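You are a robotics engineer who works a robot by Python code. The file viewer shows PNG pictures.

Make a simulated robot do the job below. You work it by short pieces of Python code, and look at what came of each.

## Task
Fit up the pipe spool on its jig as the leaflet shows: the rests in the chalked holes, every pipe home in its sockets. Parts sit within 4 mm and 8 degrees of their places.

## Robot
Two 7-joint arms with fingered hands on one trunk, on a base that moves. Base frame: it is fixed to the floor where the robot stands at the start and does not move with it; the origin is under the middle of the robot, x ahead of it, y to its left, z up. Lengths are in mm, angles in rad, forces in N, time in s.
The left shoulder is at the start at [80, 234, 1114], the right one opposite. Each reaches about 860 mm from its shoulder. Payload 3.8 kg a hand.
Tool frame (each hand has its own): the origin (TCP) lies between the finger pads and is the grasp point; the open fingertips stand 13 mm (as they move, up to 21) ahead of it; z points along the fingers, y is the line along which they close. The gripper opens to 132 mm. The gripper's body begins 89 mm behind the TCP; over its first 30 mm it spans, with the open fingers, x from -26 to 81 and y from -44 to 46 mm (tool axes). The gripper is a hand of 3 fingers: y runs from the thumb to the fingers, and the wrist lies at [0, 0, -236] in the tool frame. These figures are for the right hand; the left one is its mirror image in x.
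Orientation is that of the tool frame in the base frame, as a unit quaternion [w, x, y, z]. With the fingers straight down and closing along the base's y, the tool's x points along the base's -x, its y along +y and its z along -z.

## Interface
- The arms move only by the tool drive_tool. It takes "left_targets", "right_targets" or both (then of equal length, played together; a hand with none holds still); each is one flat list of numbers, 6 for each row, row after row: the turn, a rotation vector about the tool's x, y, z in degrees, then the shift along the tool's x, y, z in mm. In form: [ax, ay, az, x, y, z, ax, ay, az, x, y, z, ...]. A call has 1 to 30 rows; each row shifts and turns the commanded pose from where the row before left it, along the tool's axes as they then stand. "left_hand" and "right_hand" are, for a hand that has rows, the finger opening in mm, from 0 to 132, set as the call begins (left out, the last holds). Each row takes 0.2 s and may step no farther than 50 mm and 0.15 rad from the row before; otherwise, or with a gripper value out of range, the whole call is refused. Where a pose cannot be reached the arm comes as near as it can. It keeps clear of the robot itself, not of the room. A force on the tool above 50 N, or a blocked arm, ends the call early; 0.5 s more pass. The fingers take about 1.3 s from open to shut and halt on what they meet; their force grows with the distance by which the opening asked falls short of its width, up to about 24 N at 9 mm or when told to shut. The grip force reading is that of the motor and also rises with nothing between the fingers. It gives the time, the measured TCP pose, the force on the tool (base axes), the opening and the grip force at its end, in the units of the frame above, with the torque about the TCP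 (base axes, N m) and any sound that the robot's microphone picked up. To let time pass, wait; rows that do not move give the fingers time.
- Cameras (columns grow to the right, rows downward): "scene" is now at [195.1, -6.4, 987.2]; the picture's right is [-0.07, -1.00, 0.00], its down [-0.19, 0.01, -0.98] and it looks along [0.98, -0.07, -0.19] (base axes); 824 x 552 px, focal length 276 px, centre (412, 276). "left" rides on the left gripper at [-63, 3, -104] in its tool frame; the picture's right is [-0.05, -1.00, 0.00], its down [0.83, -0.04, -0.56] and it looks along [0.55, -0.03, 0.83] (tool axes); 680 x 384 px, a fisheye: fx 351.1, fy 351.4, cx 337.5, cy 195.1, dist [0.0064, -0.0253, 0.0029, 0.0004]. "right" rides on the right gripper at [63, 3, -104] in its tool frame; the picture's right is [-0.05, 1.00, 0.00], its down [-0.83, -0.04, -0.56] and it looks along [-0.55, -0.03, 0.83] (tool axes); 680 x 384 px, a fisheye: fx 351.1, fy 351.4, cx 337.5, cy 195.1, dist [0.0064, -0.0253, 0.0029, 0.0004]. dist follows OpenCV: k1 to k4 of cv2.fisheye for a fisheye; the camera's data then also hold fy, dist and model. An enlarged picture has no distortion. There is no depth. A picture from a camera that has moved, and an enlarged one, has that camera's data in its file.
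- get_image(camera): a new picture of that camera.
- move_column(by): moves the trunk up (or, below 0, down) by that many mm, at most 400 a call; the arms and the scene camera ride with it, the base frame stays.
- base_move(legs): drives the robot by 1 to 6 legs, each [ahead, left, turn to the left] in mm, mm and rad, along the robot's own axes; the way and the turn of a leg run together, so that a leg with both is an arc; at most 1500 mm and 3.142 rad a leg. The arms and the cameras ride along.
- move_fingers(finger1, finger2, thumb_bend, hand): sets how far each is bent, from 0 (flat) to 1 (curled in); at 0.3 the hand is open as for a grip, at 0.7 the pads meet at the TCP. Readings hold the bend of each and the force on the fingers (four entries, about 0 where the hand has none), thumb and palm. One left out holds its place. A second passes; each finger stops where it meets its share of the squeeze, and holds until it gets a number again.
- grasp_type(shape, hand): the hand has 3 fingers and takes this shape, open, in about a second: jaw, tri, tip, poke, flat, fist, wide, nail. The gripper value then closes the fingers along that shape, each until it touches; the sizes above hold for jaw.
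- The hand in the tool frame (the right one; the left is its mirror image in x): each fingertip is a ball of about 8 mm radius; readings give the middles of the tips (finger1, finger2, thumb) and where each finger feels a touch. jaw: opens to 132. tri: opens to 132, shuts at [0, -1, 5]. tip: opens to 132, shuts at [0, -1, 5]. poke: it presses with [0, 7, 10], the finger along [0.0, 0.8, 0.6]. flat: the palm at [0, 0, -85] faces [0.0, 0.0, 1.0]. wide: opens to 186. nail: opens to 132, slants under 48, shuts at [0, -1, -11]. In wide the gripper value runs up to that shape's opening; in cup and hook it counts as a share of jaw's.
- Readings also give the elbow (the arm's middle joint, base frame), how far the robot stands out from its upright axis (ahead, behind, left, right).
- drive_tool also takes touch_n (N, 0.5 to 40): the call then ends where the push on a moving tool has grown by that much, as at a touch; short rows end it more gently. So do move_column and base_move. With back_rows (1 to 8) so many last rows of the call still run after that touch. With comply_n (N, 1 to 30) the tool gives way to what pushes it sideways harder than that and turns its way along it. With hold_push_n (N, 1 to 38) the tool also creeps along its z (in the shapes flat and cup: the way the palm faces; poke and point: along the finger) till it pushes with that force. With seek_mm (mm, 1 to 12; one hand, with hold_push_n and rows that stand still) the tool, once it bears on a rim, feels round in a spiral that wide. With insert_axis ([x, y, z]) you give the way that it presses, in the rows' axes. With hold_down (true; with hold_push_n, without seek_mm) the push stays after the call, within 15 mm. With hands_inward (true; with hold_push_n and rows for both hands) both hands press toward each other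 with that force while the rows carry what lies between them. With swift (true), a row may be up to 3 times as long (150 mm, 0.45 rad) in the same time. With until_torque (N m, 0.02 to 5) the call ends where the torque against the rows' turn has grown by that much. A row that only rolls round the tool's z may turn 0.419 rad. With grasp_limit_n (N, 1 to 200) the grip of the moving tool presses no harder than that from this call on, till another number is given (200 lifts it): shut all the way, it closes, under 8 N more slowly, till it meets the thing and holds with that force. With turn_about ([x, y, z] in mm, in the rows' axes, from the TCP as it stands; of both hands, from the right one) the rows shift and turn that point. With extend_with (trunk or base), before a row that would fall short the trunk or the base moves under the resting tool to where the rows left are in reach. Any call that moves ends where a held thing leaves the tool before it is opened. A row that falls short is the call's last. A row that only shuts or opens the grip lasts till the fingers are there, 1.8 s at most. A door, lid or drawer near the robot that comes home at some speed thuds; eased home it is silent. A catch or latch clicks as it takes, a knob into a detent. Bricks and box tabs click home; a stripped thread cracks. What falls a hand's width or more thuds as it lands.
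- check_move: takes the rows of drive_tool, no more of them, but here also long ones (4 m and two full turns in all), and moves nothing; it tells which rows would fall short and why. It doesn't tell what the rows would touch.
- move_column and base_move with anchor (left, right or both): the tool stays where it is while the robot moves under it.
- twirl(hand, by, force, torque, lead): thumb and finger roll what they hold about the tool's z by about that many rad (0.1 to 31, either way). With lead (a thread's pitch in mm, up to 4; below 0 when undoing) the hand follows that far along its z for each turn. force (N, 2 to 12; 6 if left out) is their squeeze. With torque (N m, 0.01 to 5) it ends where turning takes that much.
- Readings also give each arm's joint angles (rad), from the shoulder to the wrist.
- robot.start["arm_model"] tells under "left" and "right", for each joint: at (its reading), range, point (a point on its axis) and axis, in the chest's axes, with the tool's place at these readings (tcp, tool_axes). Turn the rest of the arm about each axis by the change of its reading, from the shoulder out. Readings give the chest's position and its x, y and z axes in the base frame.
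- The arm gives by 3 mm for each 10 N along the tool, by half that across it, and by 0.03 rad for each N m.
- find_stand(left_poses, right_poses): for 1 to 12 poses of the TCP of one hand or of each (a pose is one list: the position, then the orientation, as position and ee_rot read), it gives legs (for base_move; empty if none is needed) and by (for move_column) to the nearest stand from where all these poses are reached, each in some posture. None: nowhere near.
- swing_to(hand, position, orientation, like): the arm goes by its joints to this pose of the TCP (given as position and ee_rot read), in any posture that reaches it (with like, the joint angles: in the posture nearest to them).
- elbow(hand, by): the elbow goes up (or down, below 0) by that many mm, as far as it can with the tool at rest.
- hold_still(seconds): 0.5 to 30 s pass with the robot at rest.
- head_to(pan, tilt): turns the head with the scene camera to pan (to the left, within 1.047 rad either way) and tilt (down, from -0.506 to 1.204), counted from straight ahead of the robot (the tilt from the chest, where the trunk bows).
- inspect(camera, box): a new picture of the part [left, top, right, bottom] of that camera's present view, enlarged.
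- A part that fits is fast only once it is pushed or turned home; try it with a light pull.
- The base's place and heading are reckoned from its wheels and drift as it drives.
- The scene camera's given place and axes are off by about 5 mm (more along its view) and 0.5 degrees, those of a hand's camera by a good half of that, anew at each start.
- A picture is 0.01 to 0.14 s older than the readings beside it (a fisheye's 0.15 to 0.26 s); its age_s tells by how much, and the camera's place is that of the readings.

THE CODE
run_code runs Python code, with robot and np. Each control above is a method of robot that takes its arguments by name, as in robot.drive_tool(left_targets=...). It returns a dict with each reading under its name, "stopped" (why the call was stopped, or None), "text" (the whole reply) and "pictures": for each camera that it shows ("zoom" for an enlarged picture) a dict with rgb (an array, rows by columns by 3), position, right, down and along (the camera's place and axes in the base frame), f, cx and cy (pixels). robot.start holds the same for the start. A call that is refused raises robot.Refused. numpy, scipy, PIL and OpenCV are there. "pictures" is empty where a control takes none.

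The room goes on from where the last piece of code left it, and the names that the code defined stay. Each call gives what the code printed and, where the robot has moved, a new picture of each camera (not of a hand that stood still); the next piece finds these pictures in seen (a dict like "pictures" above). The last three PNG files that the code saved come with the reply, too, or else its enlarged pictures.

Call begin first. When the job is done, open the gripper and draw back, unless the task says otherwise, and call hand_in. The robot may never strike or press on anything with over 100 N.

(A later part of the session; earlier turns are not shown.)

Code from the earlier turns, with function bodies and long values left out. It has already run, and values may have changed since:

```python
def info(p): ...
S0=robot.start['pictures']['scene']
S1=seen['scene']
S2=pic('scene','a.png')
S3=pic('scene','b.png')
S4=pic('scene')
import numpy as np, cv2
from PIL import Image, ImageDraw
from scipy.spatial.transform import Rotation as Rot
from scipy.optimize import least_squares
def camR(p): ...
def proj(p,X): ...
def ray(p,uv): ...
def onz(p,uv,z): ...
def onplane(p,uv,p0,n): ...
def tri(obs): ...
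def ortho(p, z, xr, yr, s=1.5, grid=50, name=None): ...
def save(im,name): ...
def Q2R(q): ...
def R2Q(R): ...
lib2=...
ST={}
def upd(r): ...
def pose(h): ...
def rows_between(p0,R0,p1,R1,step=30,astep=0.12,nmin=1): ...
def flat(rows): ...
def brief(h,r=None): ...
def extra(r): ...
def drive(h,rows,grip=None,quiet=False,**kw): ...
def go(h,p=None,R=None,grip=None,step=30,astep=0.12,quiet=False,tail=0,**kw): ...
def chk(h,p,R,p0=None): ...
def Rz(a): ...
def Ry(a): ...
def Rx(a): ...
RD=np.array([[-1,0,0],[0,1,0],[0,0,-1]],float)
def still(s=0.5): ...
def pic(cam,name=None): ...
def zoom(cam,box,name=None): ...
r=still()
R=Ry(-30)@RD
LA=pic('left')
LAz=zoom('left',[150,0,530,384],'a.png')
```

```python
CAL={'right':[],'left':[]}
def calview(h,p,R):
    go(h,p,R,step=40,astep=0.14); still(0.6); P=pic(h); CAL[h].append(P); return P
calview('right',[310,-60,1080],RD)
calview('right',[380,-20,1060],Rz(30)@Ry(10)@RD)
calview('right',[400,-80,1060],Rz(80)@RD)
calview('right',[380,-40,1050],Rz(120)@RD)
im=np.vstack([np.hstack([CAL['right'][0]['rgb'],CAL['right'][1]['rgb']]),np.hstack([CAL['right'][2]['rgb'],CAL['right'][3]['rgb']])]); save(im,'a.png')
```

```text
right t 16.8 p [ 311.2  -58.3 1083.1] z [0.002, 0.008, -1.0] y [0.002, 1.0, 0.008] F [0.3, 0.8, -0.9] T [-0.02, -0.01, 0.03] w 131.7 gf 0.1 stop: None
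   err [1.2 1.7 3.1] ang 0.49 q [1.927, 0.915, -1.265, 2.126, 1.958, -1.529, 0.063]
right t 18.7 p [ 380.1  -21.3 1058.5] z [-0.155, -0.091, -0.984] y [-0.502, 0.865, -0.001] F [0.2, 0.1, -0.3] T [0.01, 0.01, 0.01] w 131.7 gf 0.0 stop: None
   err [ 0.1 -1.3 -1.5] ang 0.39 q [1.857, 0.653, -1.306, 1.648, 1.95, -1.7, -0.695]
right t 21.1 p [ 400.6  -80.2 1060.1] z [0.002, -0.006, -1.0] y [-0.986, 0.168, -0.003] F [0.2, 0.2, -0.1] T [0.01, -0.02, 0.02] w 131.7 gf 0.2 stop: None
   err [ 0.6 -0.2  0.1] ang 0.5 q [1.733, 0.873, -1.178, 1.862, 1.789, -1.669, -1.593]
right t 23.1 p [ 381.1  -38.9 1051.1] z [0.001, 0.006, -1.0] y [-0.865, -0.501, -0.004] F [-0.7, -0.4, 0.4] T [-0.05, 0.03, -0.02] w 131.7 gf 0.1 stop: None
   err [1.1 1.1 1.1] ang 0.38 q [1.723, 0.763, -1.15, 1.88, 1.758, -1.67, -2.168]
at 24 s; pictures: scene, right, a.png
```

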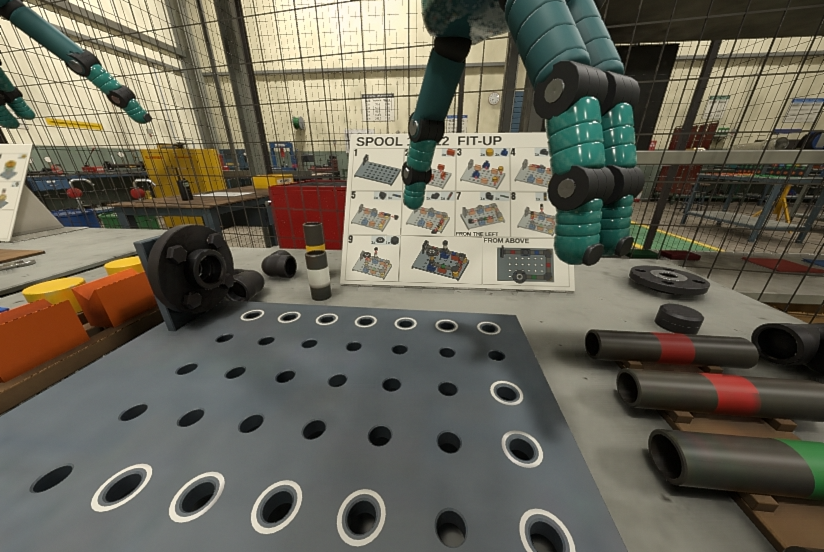

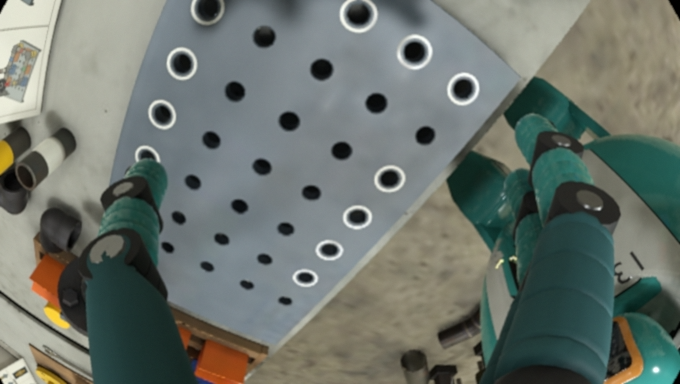

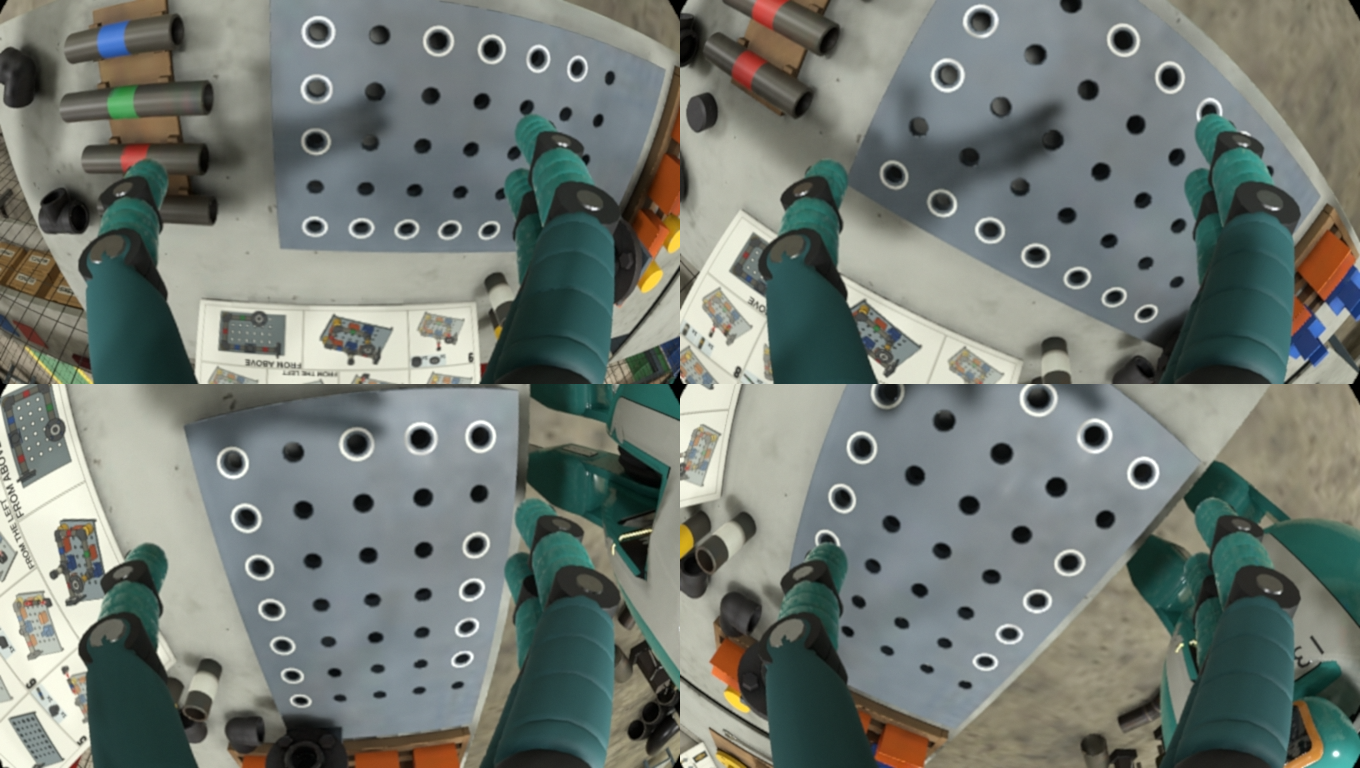

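```python
calview('right',[370,60,1050],Rz(-30)@RD)
calview('right',[400,110,1070],Rz(-80)@RD)
calview('right',[340,0,1000],Rz(0)@RD)
go('right',[330,-330,1090],RD)
calview('left',[480,120,1090],Rz(0)@Ry(-25)@RD)
calview('left',[440,60,1060],Rz(-30)@RD)
calview('left',[400,130,1070],Rz(60)@RD)
calview('left',[380,0,1060],Rz(-70)@RD)
im=np.vstack([np.hstack([CAL['left'][0]['rgb'],CAL['left'][1]['rgb']]),np.hstack([CAL['left'][2]['rgb'],CAL['left'][3]['rgb']])]); save(im,'a.png')
print(ST['robot x, y, heading'])
```

```text
right t 27.8 p [ 370.    60.4 1049.7] z [0.0, -0.006, -1.0] y [0.5, 0.866, -0.005] F [-0.1, 0.2, 0.6] T [-0.02, -0.02, 0.01] w 131.7 gf 0.1 stop: None
   err [ 0.   0.4 -0.3] ang 0.36 q [1.953, 0.513, -1.363, 1.665, 1.862, -1.51, 0.503]
right t 30.2 p [ 399.2  110.3 1068.3] z [-0.0, 0.003, -1.0] y [0.985, 0.17, 0.0] F [0.1, -0.2, -0.1] T [0.02, 0.02, 0.02] w 131.7 gf 0.1 stop: None
   err [-0.8  0.3 -1.7] ang 0.24 q [2.058, 0.365, -1.419, 1.37, 1.946, -1.508, 1.243]
right t 33.2 p [ 340.8   -0.8 1000.3] z [0.004, 0.004, -1.0] y [0.004, 1.0, 0.004] F [-0.5, 0.0, 1.0] T [-0.01, 0.0, 0.02] w 131.7 gf 0.1 stop: None
   err [ 0.8 -0.8  0.3] ang 0.4 q [1.827, 0.679, -1.384, 1.97, 1.747, -1.438, 0.094]
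right t 36.6 p [ 329.7 -329.  1091. ] z [-0.002, -0.004, -1.0] y [-0.006, 1.0, -0.004] F [0.1, 0.3, -0.2] T [0.02, 0.0, 0.01] w 131.7 gf 0.2 stop: None
   err [-0.3  1.   1. ] ang 0.43 q [1.653, 1.716, -1.196, 2.164, 1.962, -1.637, -0.73]
left t 38.7 p [ 481.1  119.4 1090.5] z [0.422, 0.006, -0.907] y [-0.003, 1.0, 0.005] F [0.4, -1.2, -0.8] T [-0.03, 0.0, -0.01] w 131.8 gf 0.0 stop: None
   err [ 1.1 -0.6  0.5] ang 0.36 q [1.744, 1.016, -1.194, 1.984, -1.723, 1.553, -0.211]
left t 40.6 p [ 438.8   58.3 1059.2] z [0.001, -0.002, -1.0] y [0.502, 0.865, -0.001] F [0.1, -1.0, 1.0] T [0.02, -0.01, 0.01] w 131.8 gf 0.1 stop: None
   err [-1.2 -1.7 -0.8] ang 0.21 q [1.74, 0.775, -1.189, 1.676, -1.391, 1.679, -0.81]
left t 43.9 p [ 400.7  129.8 1071.3] z [0.002, 0.001, -1.0] y [-0.868, 0.496, -0.001] F [-0.1, 0.2, 0.0] T [-0.01, -0.01, 0.03] w 131.8 gf 0.1 stop: None
   err [ 0.7 -0.2  1.3] ang 0.28 q [1.777, 1.045, -1.255, 1.92, -1.285, 1.614, 0.752]
left t 48.2 p [ 380.9    0.8 1058.3] z [0.001, 0.004, -1.0] y [0.942, 0.336, 0.002] F [-0.2, -0.7, -0.1] T [0.03, 0.03, 0.03] w 131.8 gf 0.1 stop: None
   err [ 0.9  0.8 -1.7] ang 0.45 q [1.765, 0.641, -1.15, 1.782, -1.389, 1.695, -1.267]
[2.2, -1.6, -0.002]
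at 49 s; pictures: scene, right, left, a.png
```

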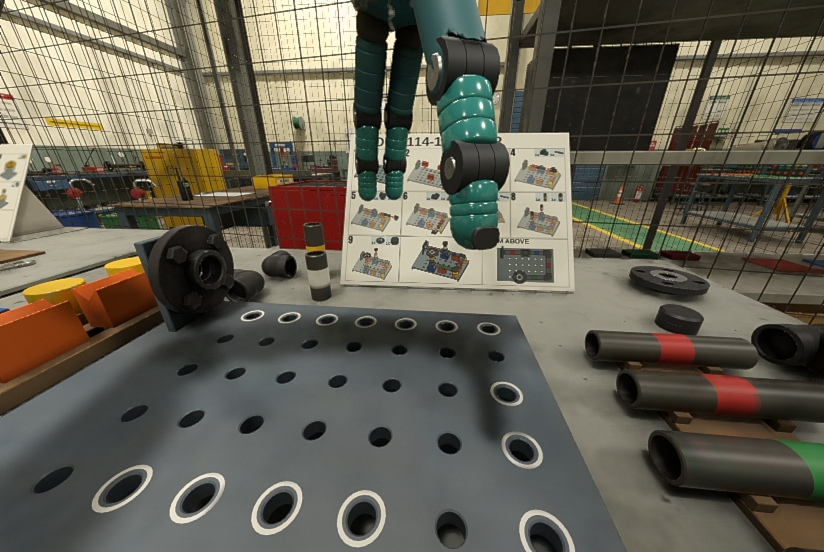

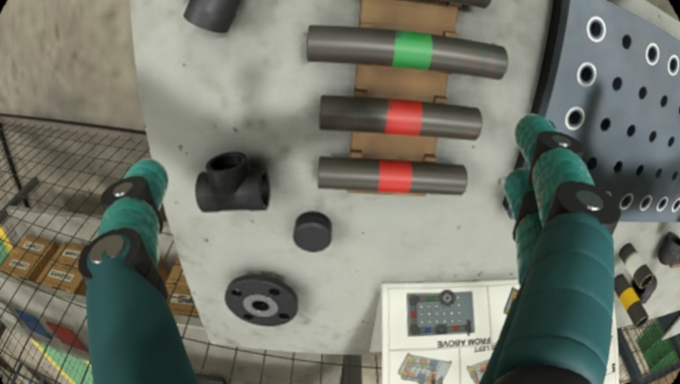

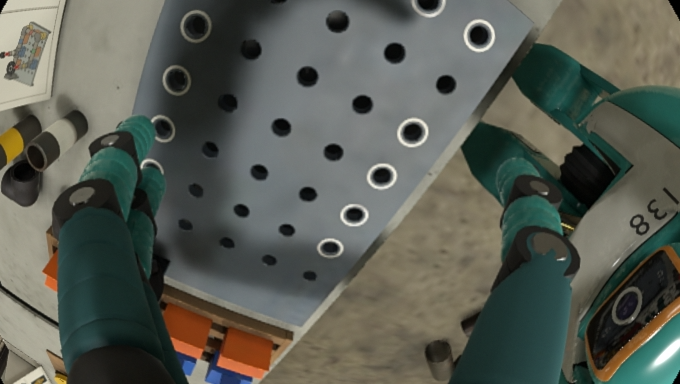

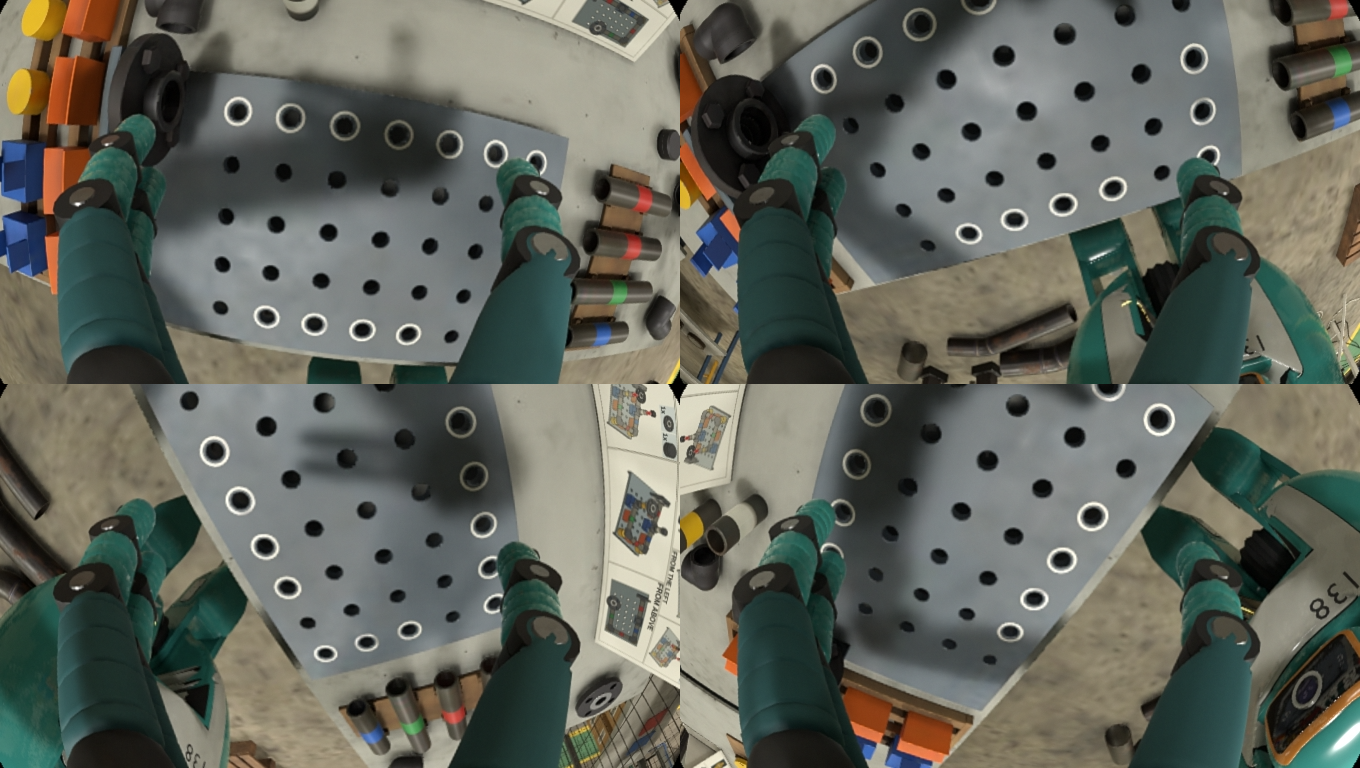

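```python
calview('left',[400,150,1060],Rz(20)@RD)
calview('left',[400,160,1060],Rz(100)@RD)
calview('left',[340,100,1060],Rz(160)@RD)
lib3=r'''
RINGS=[(c,0) for c in range(7)]+[(6,2),(6,3),(6,4),(1,4),(2,4),(3,4),(4,4)]
def jigR(yaw): return Rz(yaw)
def hole(c,r,J=None):
    J=JIG if J is None else J
    return np.array(J[:3])+Rz(J[3])@np.array([-50.*r,-50.*c,0])
_s=3.0
_g=np.arange(-17*_s,17*_s+1)/_s; _r=np.hypot(*np.meshgrid(_g,_g))
RT=cv2.GaussianBlur(((_r>10.8)&(_r<13.6)).astype(np.float32),(0,0),2.0); RM=((_r>9.3)&(_r<17)).astype(np.float32)
def findring(P,X,rad=9):
    n=int((17+rad)*_s); g=np.arange(-n,n+1)/_s
    A,B=np.meshgrid(g,g); W=np.stack([X[0]+A,X[1]+B,np.full_like(A,X[2])],-1); uv=proj(P,W).astype(np.float32)
    h,w=P['rgb'].shape[:2]
    c=proj(P,X)
    if not(0<c[0]<w and 0<c[1]<h): return None
    patch=cv2.remap(P['rgb'][...,0].astype(np.float32),uv[...,0],uv[...,1],cv2.INTER_CUBIC)
    m=cv2.matchTemplate(patch,RT,cv2.TM_CCOEFF_NORMED,mask=RM); m=np.nan_to_num(m,nan=0,posinf=0,neginf=0)
    j,i=np.unravel_index(m.argmax(),m.shape)
    if min(i,j)<1 or max(i,j)>m.shape[0]-2: return None
    di=0.5*(m[j,i-1]-m[j,i+1])/(m[j,i-1]-2*m[j,i]+m[j,i+1]); dj=0.5*(m[j-1,i]-m[j+1,i])/(m[j-1,i]-2*m[j,i]+m[j+1,i])
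    c0=(m.shape[0]-1)/2
    Y=X+np.array([(i+di-c0)/_s,(j+dj-c0)/_s,0])
    e=proj(P,Y+np.array([[15,0,0],[-15,0,0],[0,15,0],[0,-15,0]]))
    if e.min()<0 or e[:,0].max()>w or e[:,1].max()>h: return None
    return proj(P,Y),float(m[j,i]),Y
def rings(P,J=None,thr=0.8,rad=9):
    out=[]
    for c,r in RINGS:
        f=findring(P,hole(c,r,J),rad)
        if f and f[1]>thr: out.append((c,r,f[0],f[1],f[2]))
    return out
'''
open('lib3.py','w').write(lib3); exec(lib3)
JIG=[517,209,889,-5.7]
for h in CAL:
    for P in CAL[h]:
        P['rings']=rings(P); print(h,len(P['rings']),np.round([x[3] for x in P['rings']],2),np.mean([x[4]-hole(x[0],x[1]) for x in P['rings']],0))
```

```text
left t 51.7 p [ 400.5  151.  1059.5] z [-0.002, -0.002, -1.0] y [-0.347, 0.938, -0.002] F [-0.5, -0.4, 0.7] T [0.0, 0.01, 0.01] w 131.8 gf 0.1 stop: None
   err [ 0.5  1.  -0.5] ang 0.32 q [1.695, 1.087, -1.194, 1.957, -1.321, 1.635, 0.038]
left t 54.7 p [ 398.5  159.7 1058.6] z [-0.004, 0.001, -1.0] y [-0.984, -0.176, 0.004] F [0.1, 0.1, 0.7] T [0.03, -0.03, 0.04] w 131.8 gf 0.2 stop: None
   err [-1.5 -0.3 -1.4] ang 0.29 q [1.777, 1.134, -1.3, 1.969, -1.279, 1.573, 1.4]
left t 57.2 p [ 339.7   98.9 1060.6] z [0.005, 0.005, -1.0] y [-0.339, -0.941, -0.007] F [-0.2, -0.3, 0.0] T [0.03, -0.01, 0.05] w 131.8 gf 0.0 stop: None
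   err [-0.3 -1.1  0.6] ang 0.45 q [1.925, 1.028, -1.386, 2.124, -1.222, 1.471, 2.71]
right 12 [0.91 0.92 0.91 0.93 0.93 0.94 0.93 0.97 0.95 0.95 0.95 0.96] [-2.42  0.57  0.  ]
right 11 [0.92 0.94 0.94 0.96 0.96 0.85 0.97 0.97 0.94 0.95 0.96] [-3.26 -0.67  0.  ]
right 13 [0.89 0.91 0.94 0.95 0.96 0.97 0.9  0.91 0.95 0.9  0.92 0.94 0.96] [-2.01 -0.86  0.  ]
right 8 [0.97 0.97 0.93 0.97 0.92 0.93 0.95 0.96] [-2.49 -1.82  0.  ]
right 8 [0.94 0.95 0.83 0.93 0.94 0.96 0.94 0.98] [-0.65 -2.24  0.  ]
right 12 [0.97 0.89 0.96 0.95 0.93 0.92 0.94 0.9  0.94 0.96 0.97 0.97] [-1.68 -0.55  0.  ]
right 9 [0.92 0.93 0.92 0.94 0.91 0.94 0.94 0.92 0.92] [-0.57 -0.14  0.  ]
left 9 [0.98 0.87 0.9  0.96 0.91 0.98 0.97 0.97 0.98] [0.41 2.85 0.  ]
left 9 [0.88 0.97 0.94 0.98 0.93 0.96 0.96 0.97 0.98] [1.66 0.91 0.  ]
left 10 [0.94 0.93 0.89 0.95 0.9  0.94 0.99 0.97 0.98 0.97] [-2.84  1.82  0.  ]
left 7 [0.8  0.88 0.97 0.83 0.95 0.97 0.98] [1.8  0.15 0.  ]
left 8 [0.96 0.95 0.97 0.94 0.98 0.96 0.97 0.96] [-0.96 -0.42  0.  ]
left 13 [0.93 0.92 0.94 0.96 0.95 0.94 0.94 0.9  0.96 0.99 0.97 0.98 0.98] [-4.54 -1.33  0.  ]
left 9 [0.97 0.97 0.95 0.93 0.96 0.96 0.99 0.99 0.99] [-4.32 -4.3   0.  ]
at 58 s; pictures: scene, left
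```

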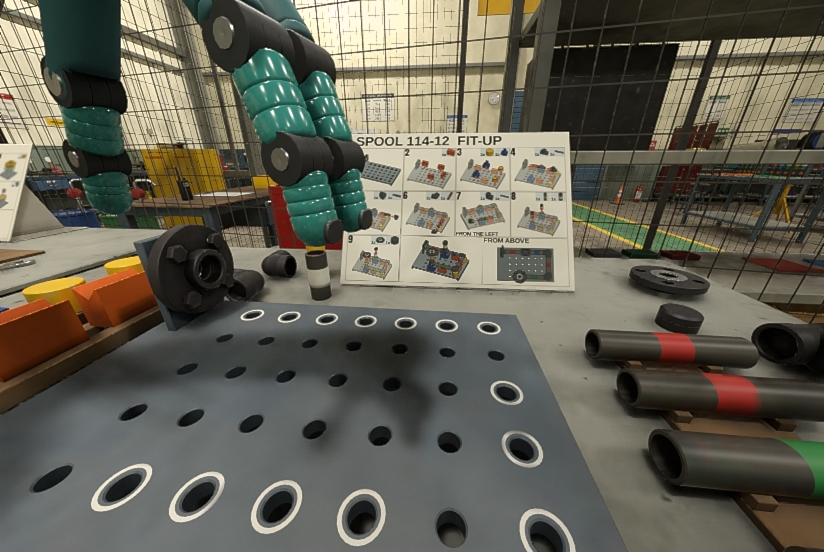

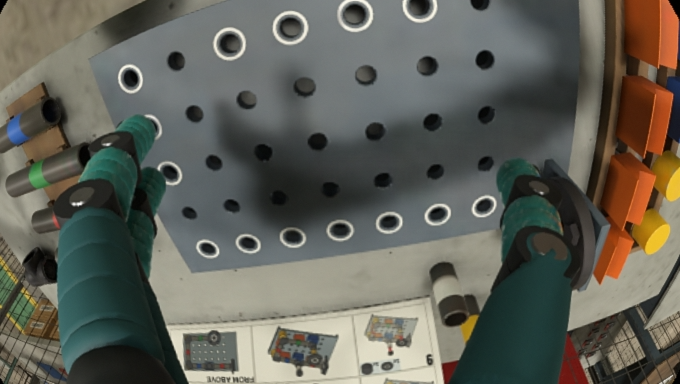

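```python
def corr(P,c):
    Q=dict(P); R=camR(P)
    Q['position']=np.array(P['position'],float)+R@c[:3]
    R2=R@Rot.from_rotvec(np.radians(c[3:6])).as_matrix()
    Q['right'],Q['down'],Q['along']=R2[:,0],R2[:,1],R2[:,2]
    return Q
def res(x,detail=False):
    J=x[:4]; out=[]
    for k,h in enumerate(['right','left']):
        c=x[4+6*k:10+6*k]
        for P in CAL[h]:
            Q=corr(P,c)
            e=np.array([proj(Q,hole(cc,rr,J))-uv for cc,rr,uv,s,_ in P['rings'] if s>0.88])
            if detail: print(h,e.mean(0),e.std(0))
            out.append(e.ravel())
        out.append(c[:3]/3*0.5); out.append(c[3:]/0.3*0.5)
    return np.concatenate(out)
s=least_squares(res,np.r_[JIG,np.zeros(12)],loss='soft_l1',f_scale=0.7)
print(s.x[:4],s.x[4:10],s.x[10:]); e=res(s.x,True); print(e.std())
```

```text
[515.58 207.69 893.74  -5.73] [ 0.17  0.43  2.55 -0.34 -0.1   0.05] [ 4.98  1.63 -0.05 -0.29 -0.29 -0.29]
right [ 0.27 -0.02] [0.16 0.13]
right [-0.6   0.65] [0.13 0.21]
right [ 0.31 -0.04] [0.21 0.19]
right [-1.18 -0.2 ] [0.4  0.21]
right [-0.17 -0.99] [0.18 0.1 ]
right [0.43 0.26] [0.27 0.15]
right [-0.04 -0.17] [0.42 0.31]
left [ 0.83 -0.27] [0.17 0.19]
left [0.4  0.47] [0.23 0.38]
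left [-0.35  0.78] [0.28 0.18]
left [ 0.26 -1.27] [0.04 0.15]
left [-0.87 -0.13] [0.28 0.16]
left [-0.38 -0.54] [0.27 0.09]
left [0.4  0.49] [0.22 0.21]
0.5597059014964626
at 58 s; pictures: none, as the robot has not moved
```

```python
JIG=list(s.x[:4]); CC={'right':s.x[4:10].copy(),'left':s.x[10:16].copy()}
# pitch check
def res2(x):
    out=[]
    for k,h in enumerate(['right','left']):
        c=x[4+6*k:10+6*k]
        for P in CAL[h]:
            Q=corr(P,c)
            out.append(np.array([proj(Q,np.array(x[:3])+Rz(x[3])@np.array([-x[16]*rr,-x[16]*cc,0]))-uv for cc,rr,uv,s_,_ in P['rings'] if s_>0.88]).ravel())
        out.append(c[:3]/3*0.5); out.append(c[3:]/0.3*0.5)
    return np.concatenate(out)
s2=least_squares(res2,np.r_[s.x,50.],loss='soft_l1',f_scale=0.7); print(s2.x)
TC={}
for h in CAL:
    P=CAL[h][0]; Rt=P['tool'][1]; Rc=Rt.T@camR(P); c=CC[h]
    TC[h]=(Rc@c[:3],Rc@Rot.from_rotvec(np.radians(c[3:])).as_matrix()@Rc.T)
lib4=r'''
def fixc(P):
    h=P['cam']
    if h=='scene' or P.get('fixed'): return P
    Q=dict(P); Rt=P['tool'][1]; dp,dR=TC[h]
    Q['position']=np.array(P['position'],float)+Rt@dp
    R2=Rt@dR@Rt.T@camR(P); Q['right'],Q['down'],Q['along']=R2[:,0],R2[:,1],R2[:,2]; Q['fixed']=True
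    return Q
def hpic(h,name=None): return fixc(pic(h,name))
def hzoom(h,box,name=None): return fixc(zoom(h,box,name))
def zoomat(h,X,half=60,name=None,P=None):
    P=P or hpic(h); u,v=proj(P,X); H,W=P['rgb'].shape[:2]
    hv=half*(552/824 if h=='scene' else 1)
    u=np.clip(u,half,W-half); v=np.clip(v,hv,H-hv)
    return fixc(zoom(h,[u-half,v-hv,u+half,v+hv],name))
U=Rz(JIG[3])@np.array([0,-1.,0]); V=Rz(JIG[3])@np.array([-1.,0,0]); ZZ=np.array([0,0,1.])
def J2B(u,v,w=0): return np.array(JIG[:3])+u*U+v*V+w*ZZ
def B2J(X):
    d=np.asarray(X,float)-np.array(JIG[:3]); return np.stack([d@U,d@V,d[...,2]],-1)
def mark(P,pts,name=None,col=(0,255,255),im=None,r=3):
    im=np.ascontiguousarray(P['rgb'].copy()) if im is None else im
    for q in proj(P,np.array(pts,float).reshape(-1,3)): cv2.circle(im,(int(q[0]*16),int(q[1]*16)),r*16,col,1,cv2.LINE_AA,4)
    if name: save(im,name)
    return im
def lines(P,polys,name=None,col=(0,255,255),im=None):
    im=np.ascontiguousarray(P['rgb'].copy()) if im is None else im
    for pl in polys:
        pl=np.array(pl,float); t=np.linspace(0,1,6)[:,None]
        pl=np.concatenate([a+(b-a)*t for a,b in zip(pl[:-1],pl[1:])])
        cv2.polylines(im,[(proj(P,pl)*16).astype(np.int32)],False,col,1,cv2.LINE_AA,4)
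    if name: save(im,name)
    return im
def circ(c,axis,r,n=36):
    axis=np.array(axis,float); axis/=np.linalg.norm(axis); a=np.cross(axis,[0,0,1.] if abs(axis[2])<0.9 else [1.,0,0]); a/=np.linalg.norm(a); b=np.cross(axis,a)
    t=np.linspace(0,2*np.pi,n+1)[:,None]; return np.array(c)+r*(np.cos(t)*a+np.sin(t)*b)
'''
open('lib4.py','w').write(lib4); exec(lib4)
go('left',[400,250,1100],Rz(174)@RD)
go('left',[350,440,1060],Rz(174.3)@RD); still(0.6)
LB=hpic('left'); LBz=hzoom('left',[150,0,530,384],'a.png')
```

```text
[515.61 207.71 893.7   -5.73   0.16   0.41   2.54  -0.34  -0.1    0.05   4.98   1.61  -0.07  -0.29  -0.29  -0.29  50.01]
left t 59.7 p [ 401.   249.5 1100.4] z [-0.01, -0.001, -1.0] y [-0.106, -0.994, 0.003] F [-0.3, -0.5, -0.2] T [0.01, -0.02, 0.0] w 131.8 gf 0.1 stop: None
   err [ 1.  -0.5  0.4] ang 0.59 q [1.864, 1.379, -1.393, 1.936, -1.185, 1.613, 2.424]
left t 61.5 p [ 348.   441.4 1060.4] z [-0.002, 0.0, -1.0] y [-0.106, -0.994, 0.0] F [0.2, -0.3, -0.1] T [-0.01, 0.04, 0.01] w 131.8 gf 0.1 stop: None
   err [-2.   1.4  0.4] ang 0.39 q [1.637, 1.868, -1.408, 1.957, -1.258, 1.545, 1.902]
at 62 s; pictures: scene, left, a.png
```

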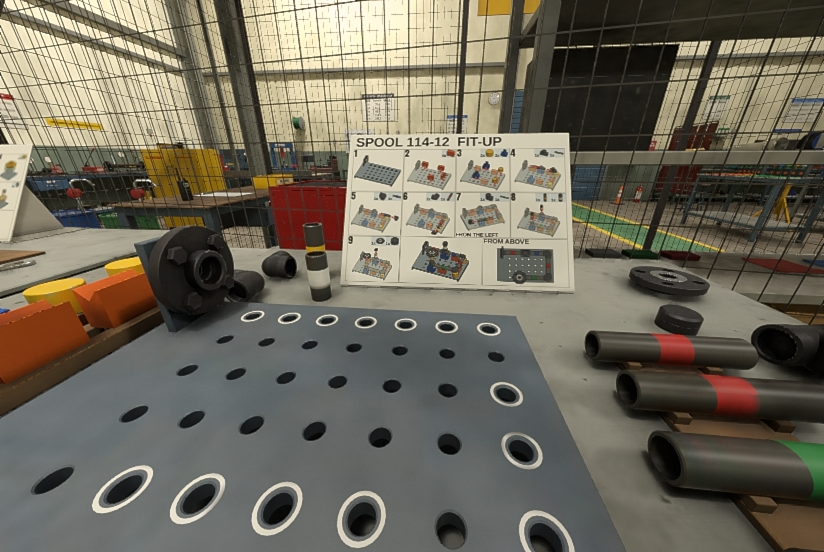

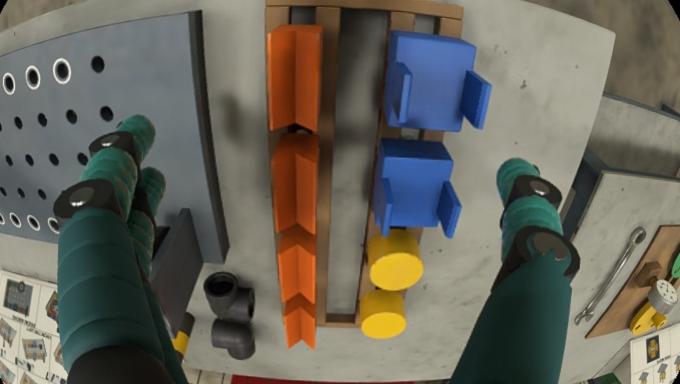

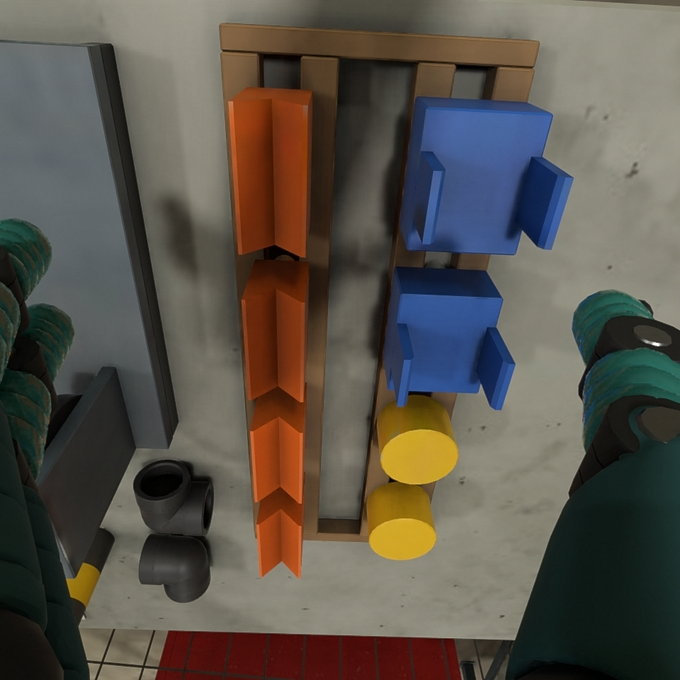

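```python
LAz=fixc(LAz);LA=fixc(LA)
def T(*a):
    X,e=tri(a); print(X,B2J(X),e); return X
print('orange3')
for a,b in [((309,320),(302,503)),((360,323),(256,502)),((294,425),(305,427)),((346,432),(250,427))]: T((LAz,a),(LBz,b))
print('orange4')
for a,b in [((329,171),(301,578)),((382,179),(261,577)),((315,279),(302,528)),((366,289),(257,527))]: T((LAz,a),(LBz,b))
print('yellow tops')
for a,b in [((201,213),(403,538)),((183,353),(419,457))]: T((LAz,a),(LBz,b))
print('blue2 base top')
for a,b in [((128,436),(479,392)),((116,533),(501,297)),((204,543),(400,295))]: T((LAz,a),(LBz,b))
print('tray corner'); T((LAz,(184,131)),(LBz,(424,544)));
zoomat('left',[350,415,930],70,'a.png'); zoomat('left',[360,505,930],70,'b.png');
```

```text
orange3
[576.72 408.8  936.12] [-206.22  -40.74   42.38] [1.2, 1.2]
[576.26 375.28 934.5 ] [-172.81  -43.64   40.76] [1.0, 1.0]
[506.47 416.37 931.83] [-206.73   29.9    38.09] [1.6, 1.6]
[503.54 381.26 933.34] [-171.5    29.32   39.6 ] [1.3, 1.3]
orange4
[671.83 399.78 936.41] [-206.74 -136.29   42.67] [0.8, 0.8]
[668.63 366.24 936.65] [-173.05 -136.45   42.91] [1.3, 1.3]
[603.21 406.28 937.86] [-206.35  -67.35   44.12] [1.4, 1.4]
[598.29 373.24 939.6 ] [-172.99  -65.77   45.87] [1.3, 1.3]
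yellow tops
[644.69 484.85 919.72] [-288.67 -100.78   25.98] [1.6, 1.6]
[550.11 494.05 920.02] [-288.38   -5.76   26.28] [1.3, 1.3]
blue2 base top
[491.42 529.81 920.78] [-318.1    56.21   27.04] [1.4, 1.4]
[422.9  535.65 920.74] [-317.06  124.97   27.  ] [0.3, 0.3]
[418.17 476.63 921.22] [-257.87  123.78   27.48] [2.2, 2.2]
tray corner
[711.55 510.03 880.31] [-320.4  -164.8   -13.43] [2.6, 2.6]
at 62 s; pictures: a.png, b.png
```

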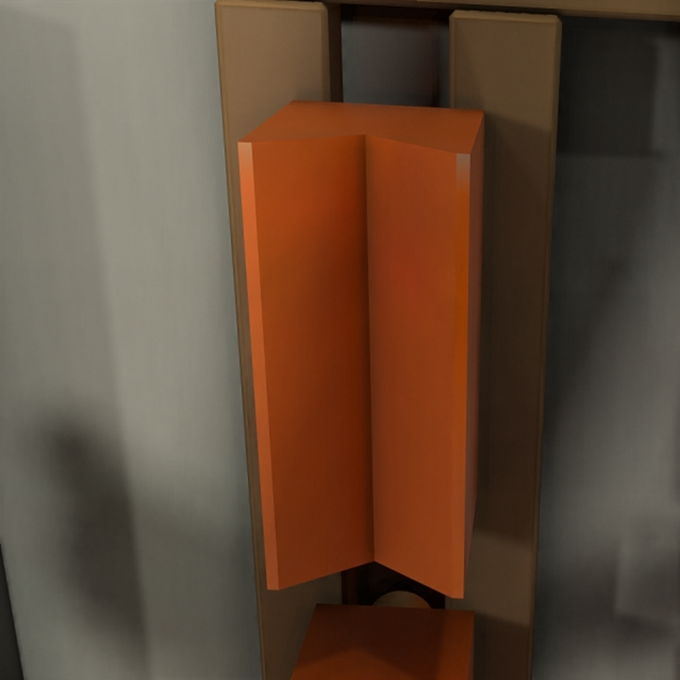

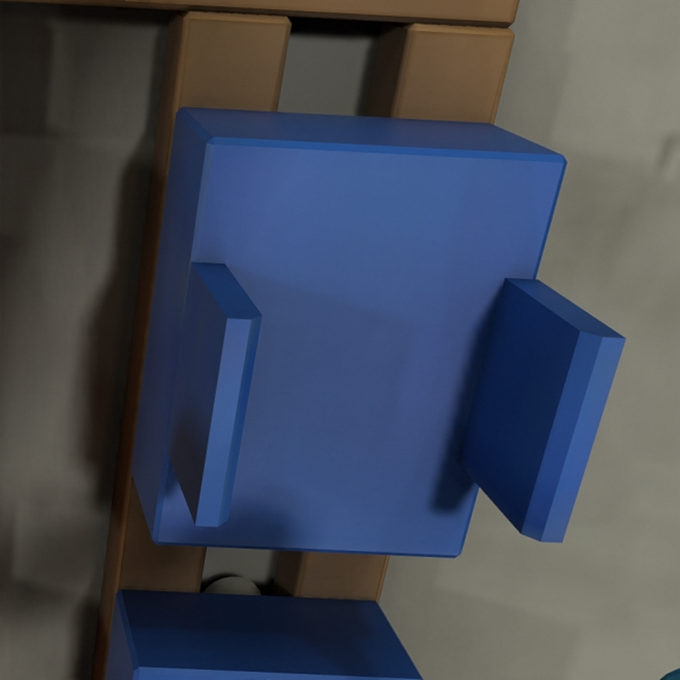

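```python
lib5=r'''
AM=robot.start['arm_model']
def chest():
    A=np.array(ST['chest axes'],float).T; u,s,vt=np.linalg.svd(A); return np.array(ST['chest position'],float),u@vt
def fk(h,q,ch=None,allp=False):
    m=AM[h]; cp,cR=ch or chest(); R=np.eye(3); t=np.zeros(3); pts=[]
    for i in range(7):
        a=np.array(m['axis'][i]); a=a/np.linalg.norm(a); p=np.array(m['point'][i])
        pts.append(cp+cR@(R@p+t))
        Ri=Rot.from_rotvec(a*(q[i]-m['at'][i])).as_matrix(); t=t+R@(p-Ri@p); R=R@Ri
    T=np.array(m['tool_axes']).T; u,s,vt=np.linalg.svd(T); T=u@vt
    o=(cp+cR@(R@np.array(m['tcp'])+t),cR@R@T)
    return o+(np.array(pts),) if allp else o
def ik(h,p,R,q0=None,ch=None,mar=0.03):
    q0=np.array(ST[h+'_joint angles'] if q0 is None else q0,float); rg=np.array(AM[h]['range']); lo=rg[:,0]+mar; hi=rg[:,1]-mar
    def f(q):
        pp,RR=fk(h,q,ch); return np.r_[pp-p,200*Rot.from_matrix(R.T@RR).as_rotvec(),0.7*(q-q0)]
    s=least_squares(f,np.clip(q0,lo+1e-3,hi-1e-3),bounds=(lo,hi))
    return s.x,float(np.linalg.norm(s.fun[:6]))
'''
open('lib5.py','w').write(lib5); exec(lib5)
print(fk('left',ST['left_joint angles']),pose('left'))
CH0=(np.array(robot.start['chest position']),np.array(robot.start['chest axes']).T)
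qa=[1.7,1.2,-1.2,1.7,-1.3,1.6,-0.8]
for nm,ch in(('high',chest()),('start',CH0)):
  for p in [(350,415,925),(540,395,925),(635,386,925),(645,485,910),(513,183,930),(487,-90,920),(288,-70,920),(680,290,890)]:
    print(nm,p,[round(ik('left',np.array(p),Ry(-t)@Rz(-5.7)@RD,qa,ch)[1],1) for t in (0,10,20,30)])
robot.head_to(pan=0.9,tilt=0.4); still(0.5)
SA=pic('scene'); SAz=zoomat('scene',[430,420,920],70,'a.png')
```

```text
(array([ 349.48,  441.45, 1060.98]), array([[ 0.99, -0.1 , -0.  ],
       [-0.1 , -0.99,  0.  ],
       [-0.  , -0.  , -1.  ]])) (array([ 348.1,  441.1, 1060.3]), array([[ 0.99, -0.1 , -0.  ],
       [-0.1 , -0.99,  0.  ],
       [-0.  , -0.  , -1.  ]]))
high (350, 415, 925) [0.0, 0.0, 0.0, 0.0]
high (540, 395, 925) [0.0, 0.0, 0.0, 0.0]
high (635, 386, 925) [3.5, 0.0, 0.0, 0.0]
high (645, 485, 910) [29.9, 5.6, 0.0, 0.0]
high (513, 183, 930) [0.0, 0.0, 0.0, 0.0]
high (487, -90, 920) [0.0, 0.0, 0.0, 0.0]
high (288, -70, 920) [0.0, 0.0, 0.0, 0.0]
high (680, 290, 890) [24.3, 0.0, 0.0, 0.0]
start (350, 415, 925) [0.0, 0.0, 0.0, 0.3]
start (540, 395, 925) [0.0, 0.0, 0.0, 0.0]
start (635, 386, 925) [0.0, 0.0, 0.0, 0.0]
start (645, 485, 910) [0.0, 0.0, 0.0, 0.0]
start (513, 183, 930) [0.0, 0.0, 0.0, 0.0]
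start (487, -90, 920) [0.0, 0.0, 0.0, 0.0]
start (288, -70, 920) [0.0, 0.0, 0.0, 0.0]
start (680, 290, 890) [0.0, 0.0, 0.0, 0.0]
at 64 s; pictures: scene, a.png
```

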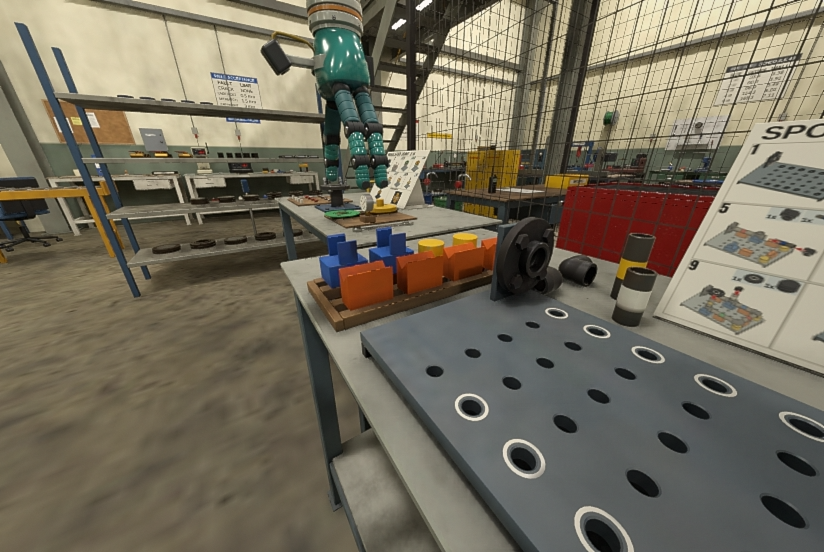

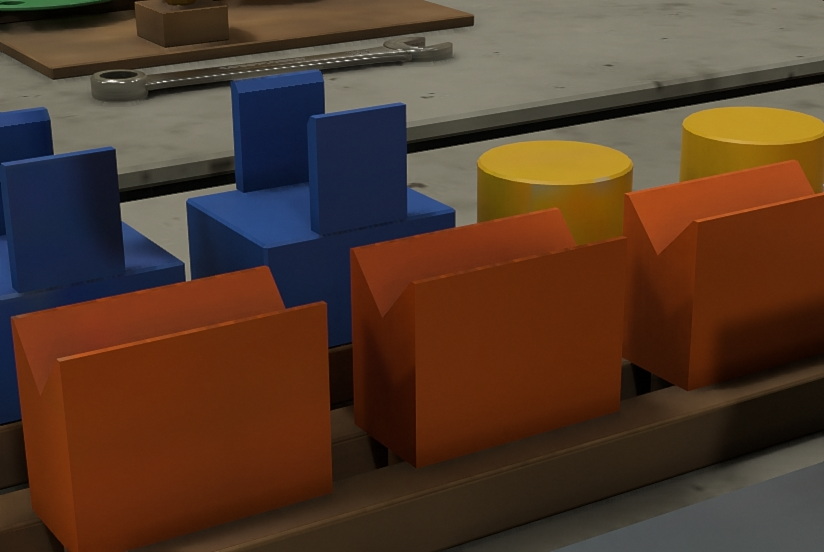

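```python
SV=[S0,S1,S2,S3,S4,SA]
for P in SV:
    P['rings']=rings(P,rad=12,thr=0.85); print(len(P['rings']),np.mean([x[4]-hole(x[0],x[1]) for x in P['rings']],0) if P['rings'] else None)
def ress(c,detail=False):
    out=[]
    for P in SV:
        if not P['rings']: continue
        Q=corr(P,c); e=np.array([proj(Q,hole(cc,rr))-uv for cc,rr,uv,s_,_ in P['rings']]); out.append(e.ravel())
        if detail: print(e.mean(0),e.std(0))
    return np.concatenate(out)
ss=least_squares(ress,np.zeros(6),loss='soft_l1',f_scale=0.7); print(ss.x); ress(ss.x,True)
CC['scene']=ss.x
```

```text
6 [-5.22 -0.16  0.  ]
4 [-7.35 -2.46  0.  ]
6 [-5.44 -2.3   0.  ]
5 [-3.71  0.16  0.  ]
12 [-4.45 -0.57  0.  ]
6 [-5.52 -2.86  0.  ]
[ 0.72 -2.87  0.53  0.04 -0.21 -0.08]
[-0.03  0.16] [0.29 0.41]
[ 0.25 -0.14] [0.48 0.32]
[-0.1  -0.41] [0.41 0.48]
[-0.3   0.79] [0.23 0.51]
[0.16 0.05] [0.24 0.31]
[ 0.25 -0.3 ] [0.26 0.41]
at 64 s; pictures: none, as the robot has not moved
```

```python
def fixc(P):
    h=P.get('cam','scene')
    if P.get('fixed'): return P
    if h=='scene':
        Q=corr(P,CC['scene']); Q['fixed']=True; return Q
    Q=dict(P); Rt=P['tool'][1]; dp,dR=TC[h]
    Q['position']=np.array(P['position'],float)+Rt@dp
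    R2=Rt@dR@Rt.T@camR(P); Q['right'],Q['down'],Q['along']=R2[:,0],R2[:,1],R2[:,2]; Q['fixed']=True
    return Q
SAz=fixc(SAz)
print('orange2 corners')
for a,b in [((414,282),(243,295)),((627,238),(248,401)),((351,248),(305,295)),((559,208),(305,401))]: T((SAz,a),(LBz,b))
print('orange1')
for a,b in [((58,358),(229,100)),((326,302),(239,253)),((11,316),(309,103)),((269,266),(306,257))]: T((SAz,a),(LBz,b))
for uv in [(417,466),(619,411),(332,492),(414,282),(627,238),(383,317)]: print(B2J(onplane(SAz,uv,J2B(-173,0),U)))
print('blue2 cheek')
for a,b in [((314,116),(397,343)),((405,103),(398,405))]: T((SAz,a),(LBz,b))
print('yellow',T((SAz,(555,161)),(LBz,(419,457))),T((SAz,(755,126)),(LBz,(403,538))))
```

```text
orange2 corners
[408.33 392.94 933.82] [-173.62  125.22   40.08] [0.6, 0.6]
[479.72 385.46 934.15] [-173.3    53.43   40.41] [1.2, 1.2]
[410.89 425.94 933.37] [-206.71  125.97   39.63] [1.3, 1.3]
[483.97 420.   932.76] [-208.1    52.66   39.02] [0.0, 0.0]
orange1
[313.4  402.28 934.46] [-173.43  220.6    40.72] [0.4, 0.4]
[383.23 395.2  934.03] [-173.36  150.42   40.29] [0.4, 0.4]
[316.79 436.23 933.51] [-207.55  220.63   39.77] [0.0, 0.0]
[387.62 428.93 933.17] [-207.36  149.42   39.44] [0.2, 0.2]
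[-173.    124.45  -12.87]
[-173.     54.77  -13.57]
[-173.    150.86  -13.45]
[-173.    124.98   40.58]
[-173.     54.77   39.92]
[-173.    134.44   32.81]
blue2 cheek
[429.82 472.85 957.37] [-255.27  111.82   63.63] [2.6, 2.6]
[468.75 475.25 956.58] [-261.55   73.32   62.84] [0.5, 0.5]
[551.15 495.74 918.8 ] [-290.17   -6.62   25.06] [0.5, 0.5]
[647.28 486.78 917.91] [-290.85 -103.16   24.17] [0.4, 0.4]
yellow [551.15 495.74 918.8 ] [647.28 486.78 917.91]
at 64 s; pictures: none, as the robot has not moved
```

```python
YJ=JIG[3]
def RJ(a): return Rz(YJ+a)@RD
def gj(h,u,v,w,R=None,**kw): return go(h,J2B(u,v,w),R,**kw)
def where(h):
    p,R=pose(h); print(h,'uvw',B2J(p),'yaw',round(float(np.degrees(np.arctan2(-R[0,1],R[1,1]))-YJ),2),'z',R[:,2].round(4).tolist())
def settle(h,p,R,n=2,tol=0.5,atol=0.25):
    for i in range(n):
        still(0.5); pp,RR=pose(h)
        if np.linalg.norm(pp-p)<tol and np.degrees(np.linalg.norm(Rot.from_matrix(R.T@RR).as_rotvec()))<atol: break
        go(h,p,R,quiet=True)
    else: still(0.5)
    where(h)
gj('left',-190,185,150,RJ(90),grip=56,step=40,astep=0.14)
gj('left',-190.3,185.3,110,RJ(0),step=40,astep=0.14)
settle('left',J2B(-190.3,185.3,110),RJ(0))
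print(ST['left_fingertips'])
PA=hpic('left'); PAz=zoomat('left',J2B(-190,185,40),90,'a.png',PA)
def box(c,ax,ay,hx,hy,z0,z1):
    c=np.array(c,float); cs=[c+sx*hx*ax+sy*hy*ay for sx,sy in((1,1),(1,-1),(-1,-1),(-1,1),(1,1))]
    return [[p+ZZ*z0 for p in cs],[p+ZZ*z1 for p in cs]]+[[p+ZZ*z0,p+ZZ*z1] for p in cs[:4]]
lines(PAz,box(J2B(-190.3,185.3),U,V,17,35,-13.4,40),'a.png')
SB=zoomat('scene',J2B(-190,185,110),100,'b.png')
```

```text
left t 67.0 p [ 350.6  413.7 1042.6] z [-0.003, -0.003, -1.0] y [-0.995, 0.105, 0.003] F [-0.4, -0.1, -0.2] T [-0.01, 0.0, -0.02] w 55.0 gf 0.1 stop: None
   err [ 0.12 -1.51 -1.14] ang 0.35 q [1.585, 1.812, -1.401, 2.011, -1.283, 1.494, 0.424]
left t 69.7 p [ 351.9  417.2 1004.6] z [-0.002, 0.006, -1.0] y [0.096, 0.995, 0.006] F [1.3, 0.6, 0.7] T [0.0, 0.0, -0.01] w 55.0 gf 0.0 stop: None
   err [1.69 1.66 0.86] ang 0.43 q [1.429, 1.799, -1.344, 2.033, -1.346, 1.405, -1.126]
left uvw [-191.13  184.59  110.06] yaw 0.34 z [-0.0039, 0.0022, -1.0]
[[-11.8, 34.7, 5.2], [11.6, 34.8, 5.2], [0.1, -36.9, 3.1]]
at 73 s; pictures: scene, right, left, a.png, b.png
```

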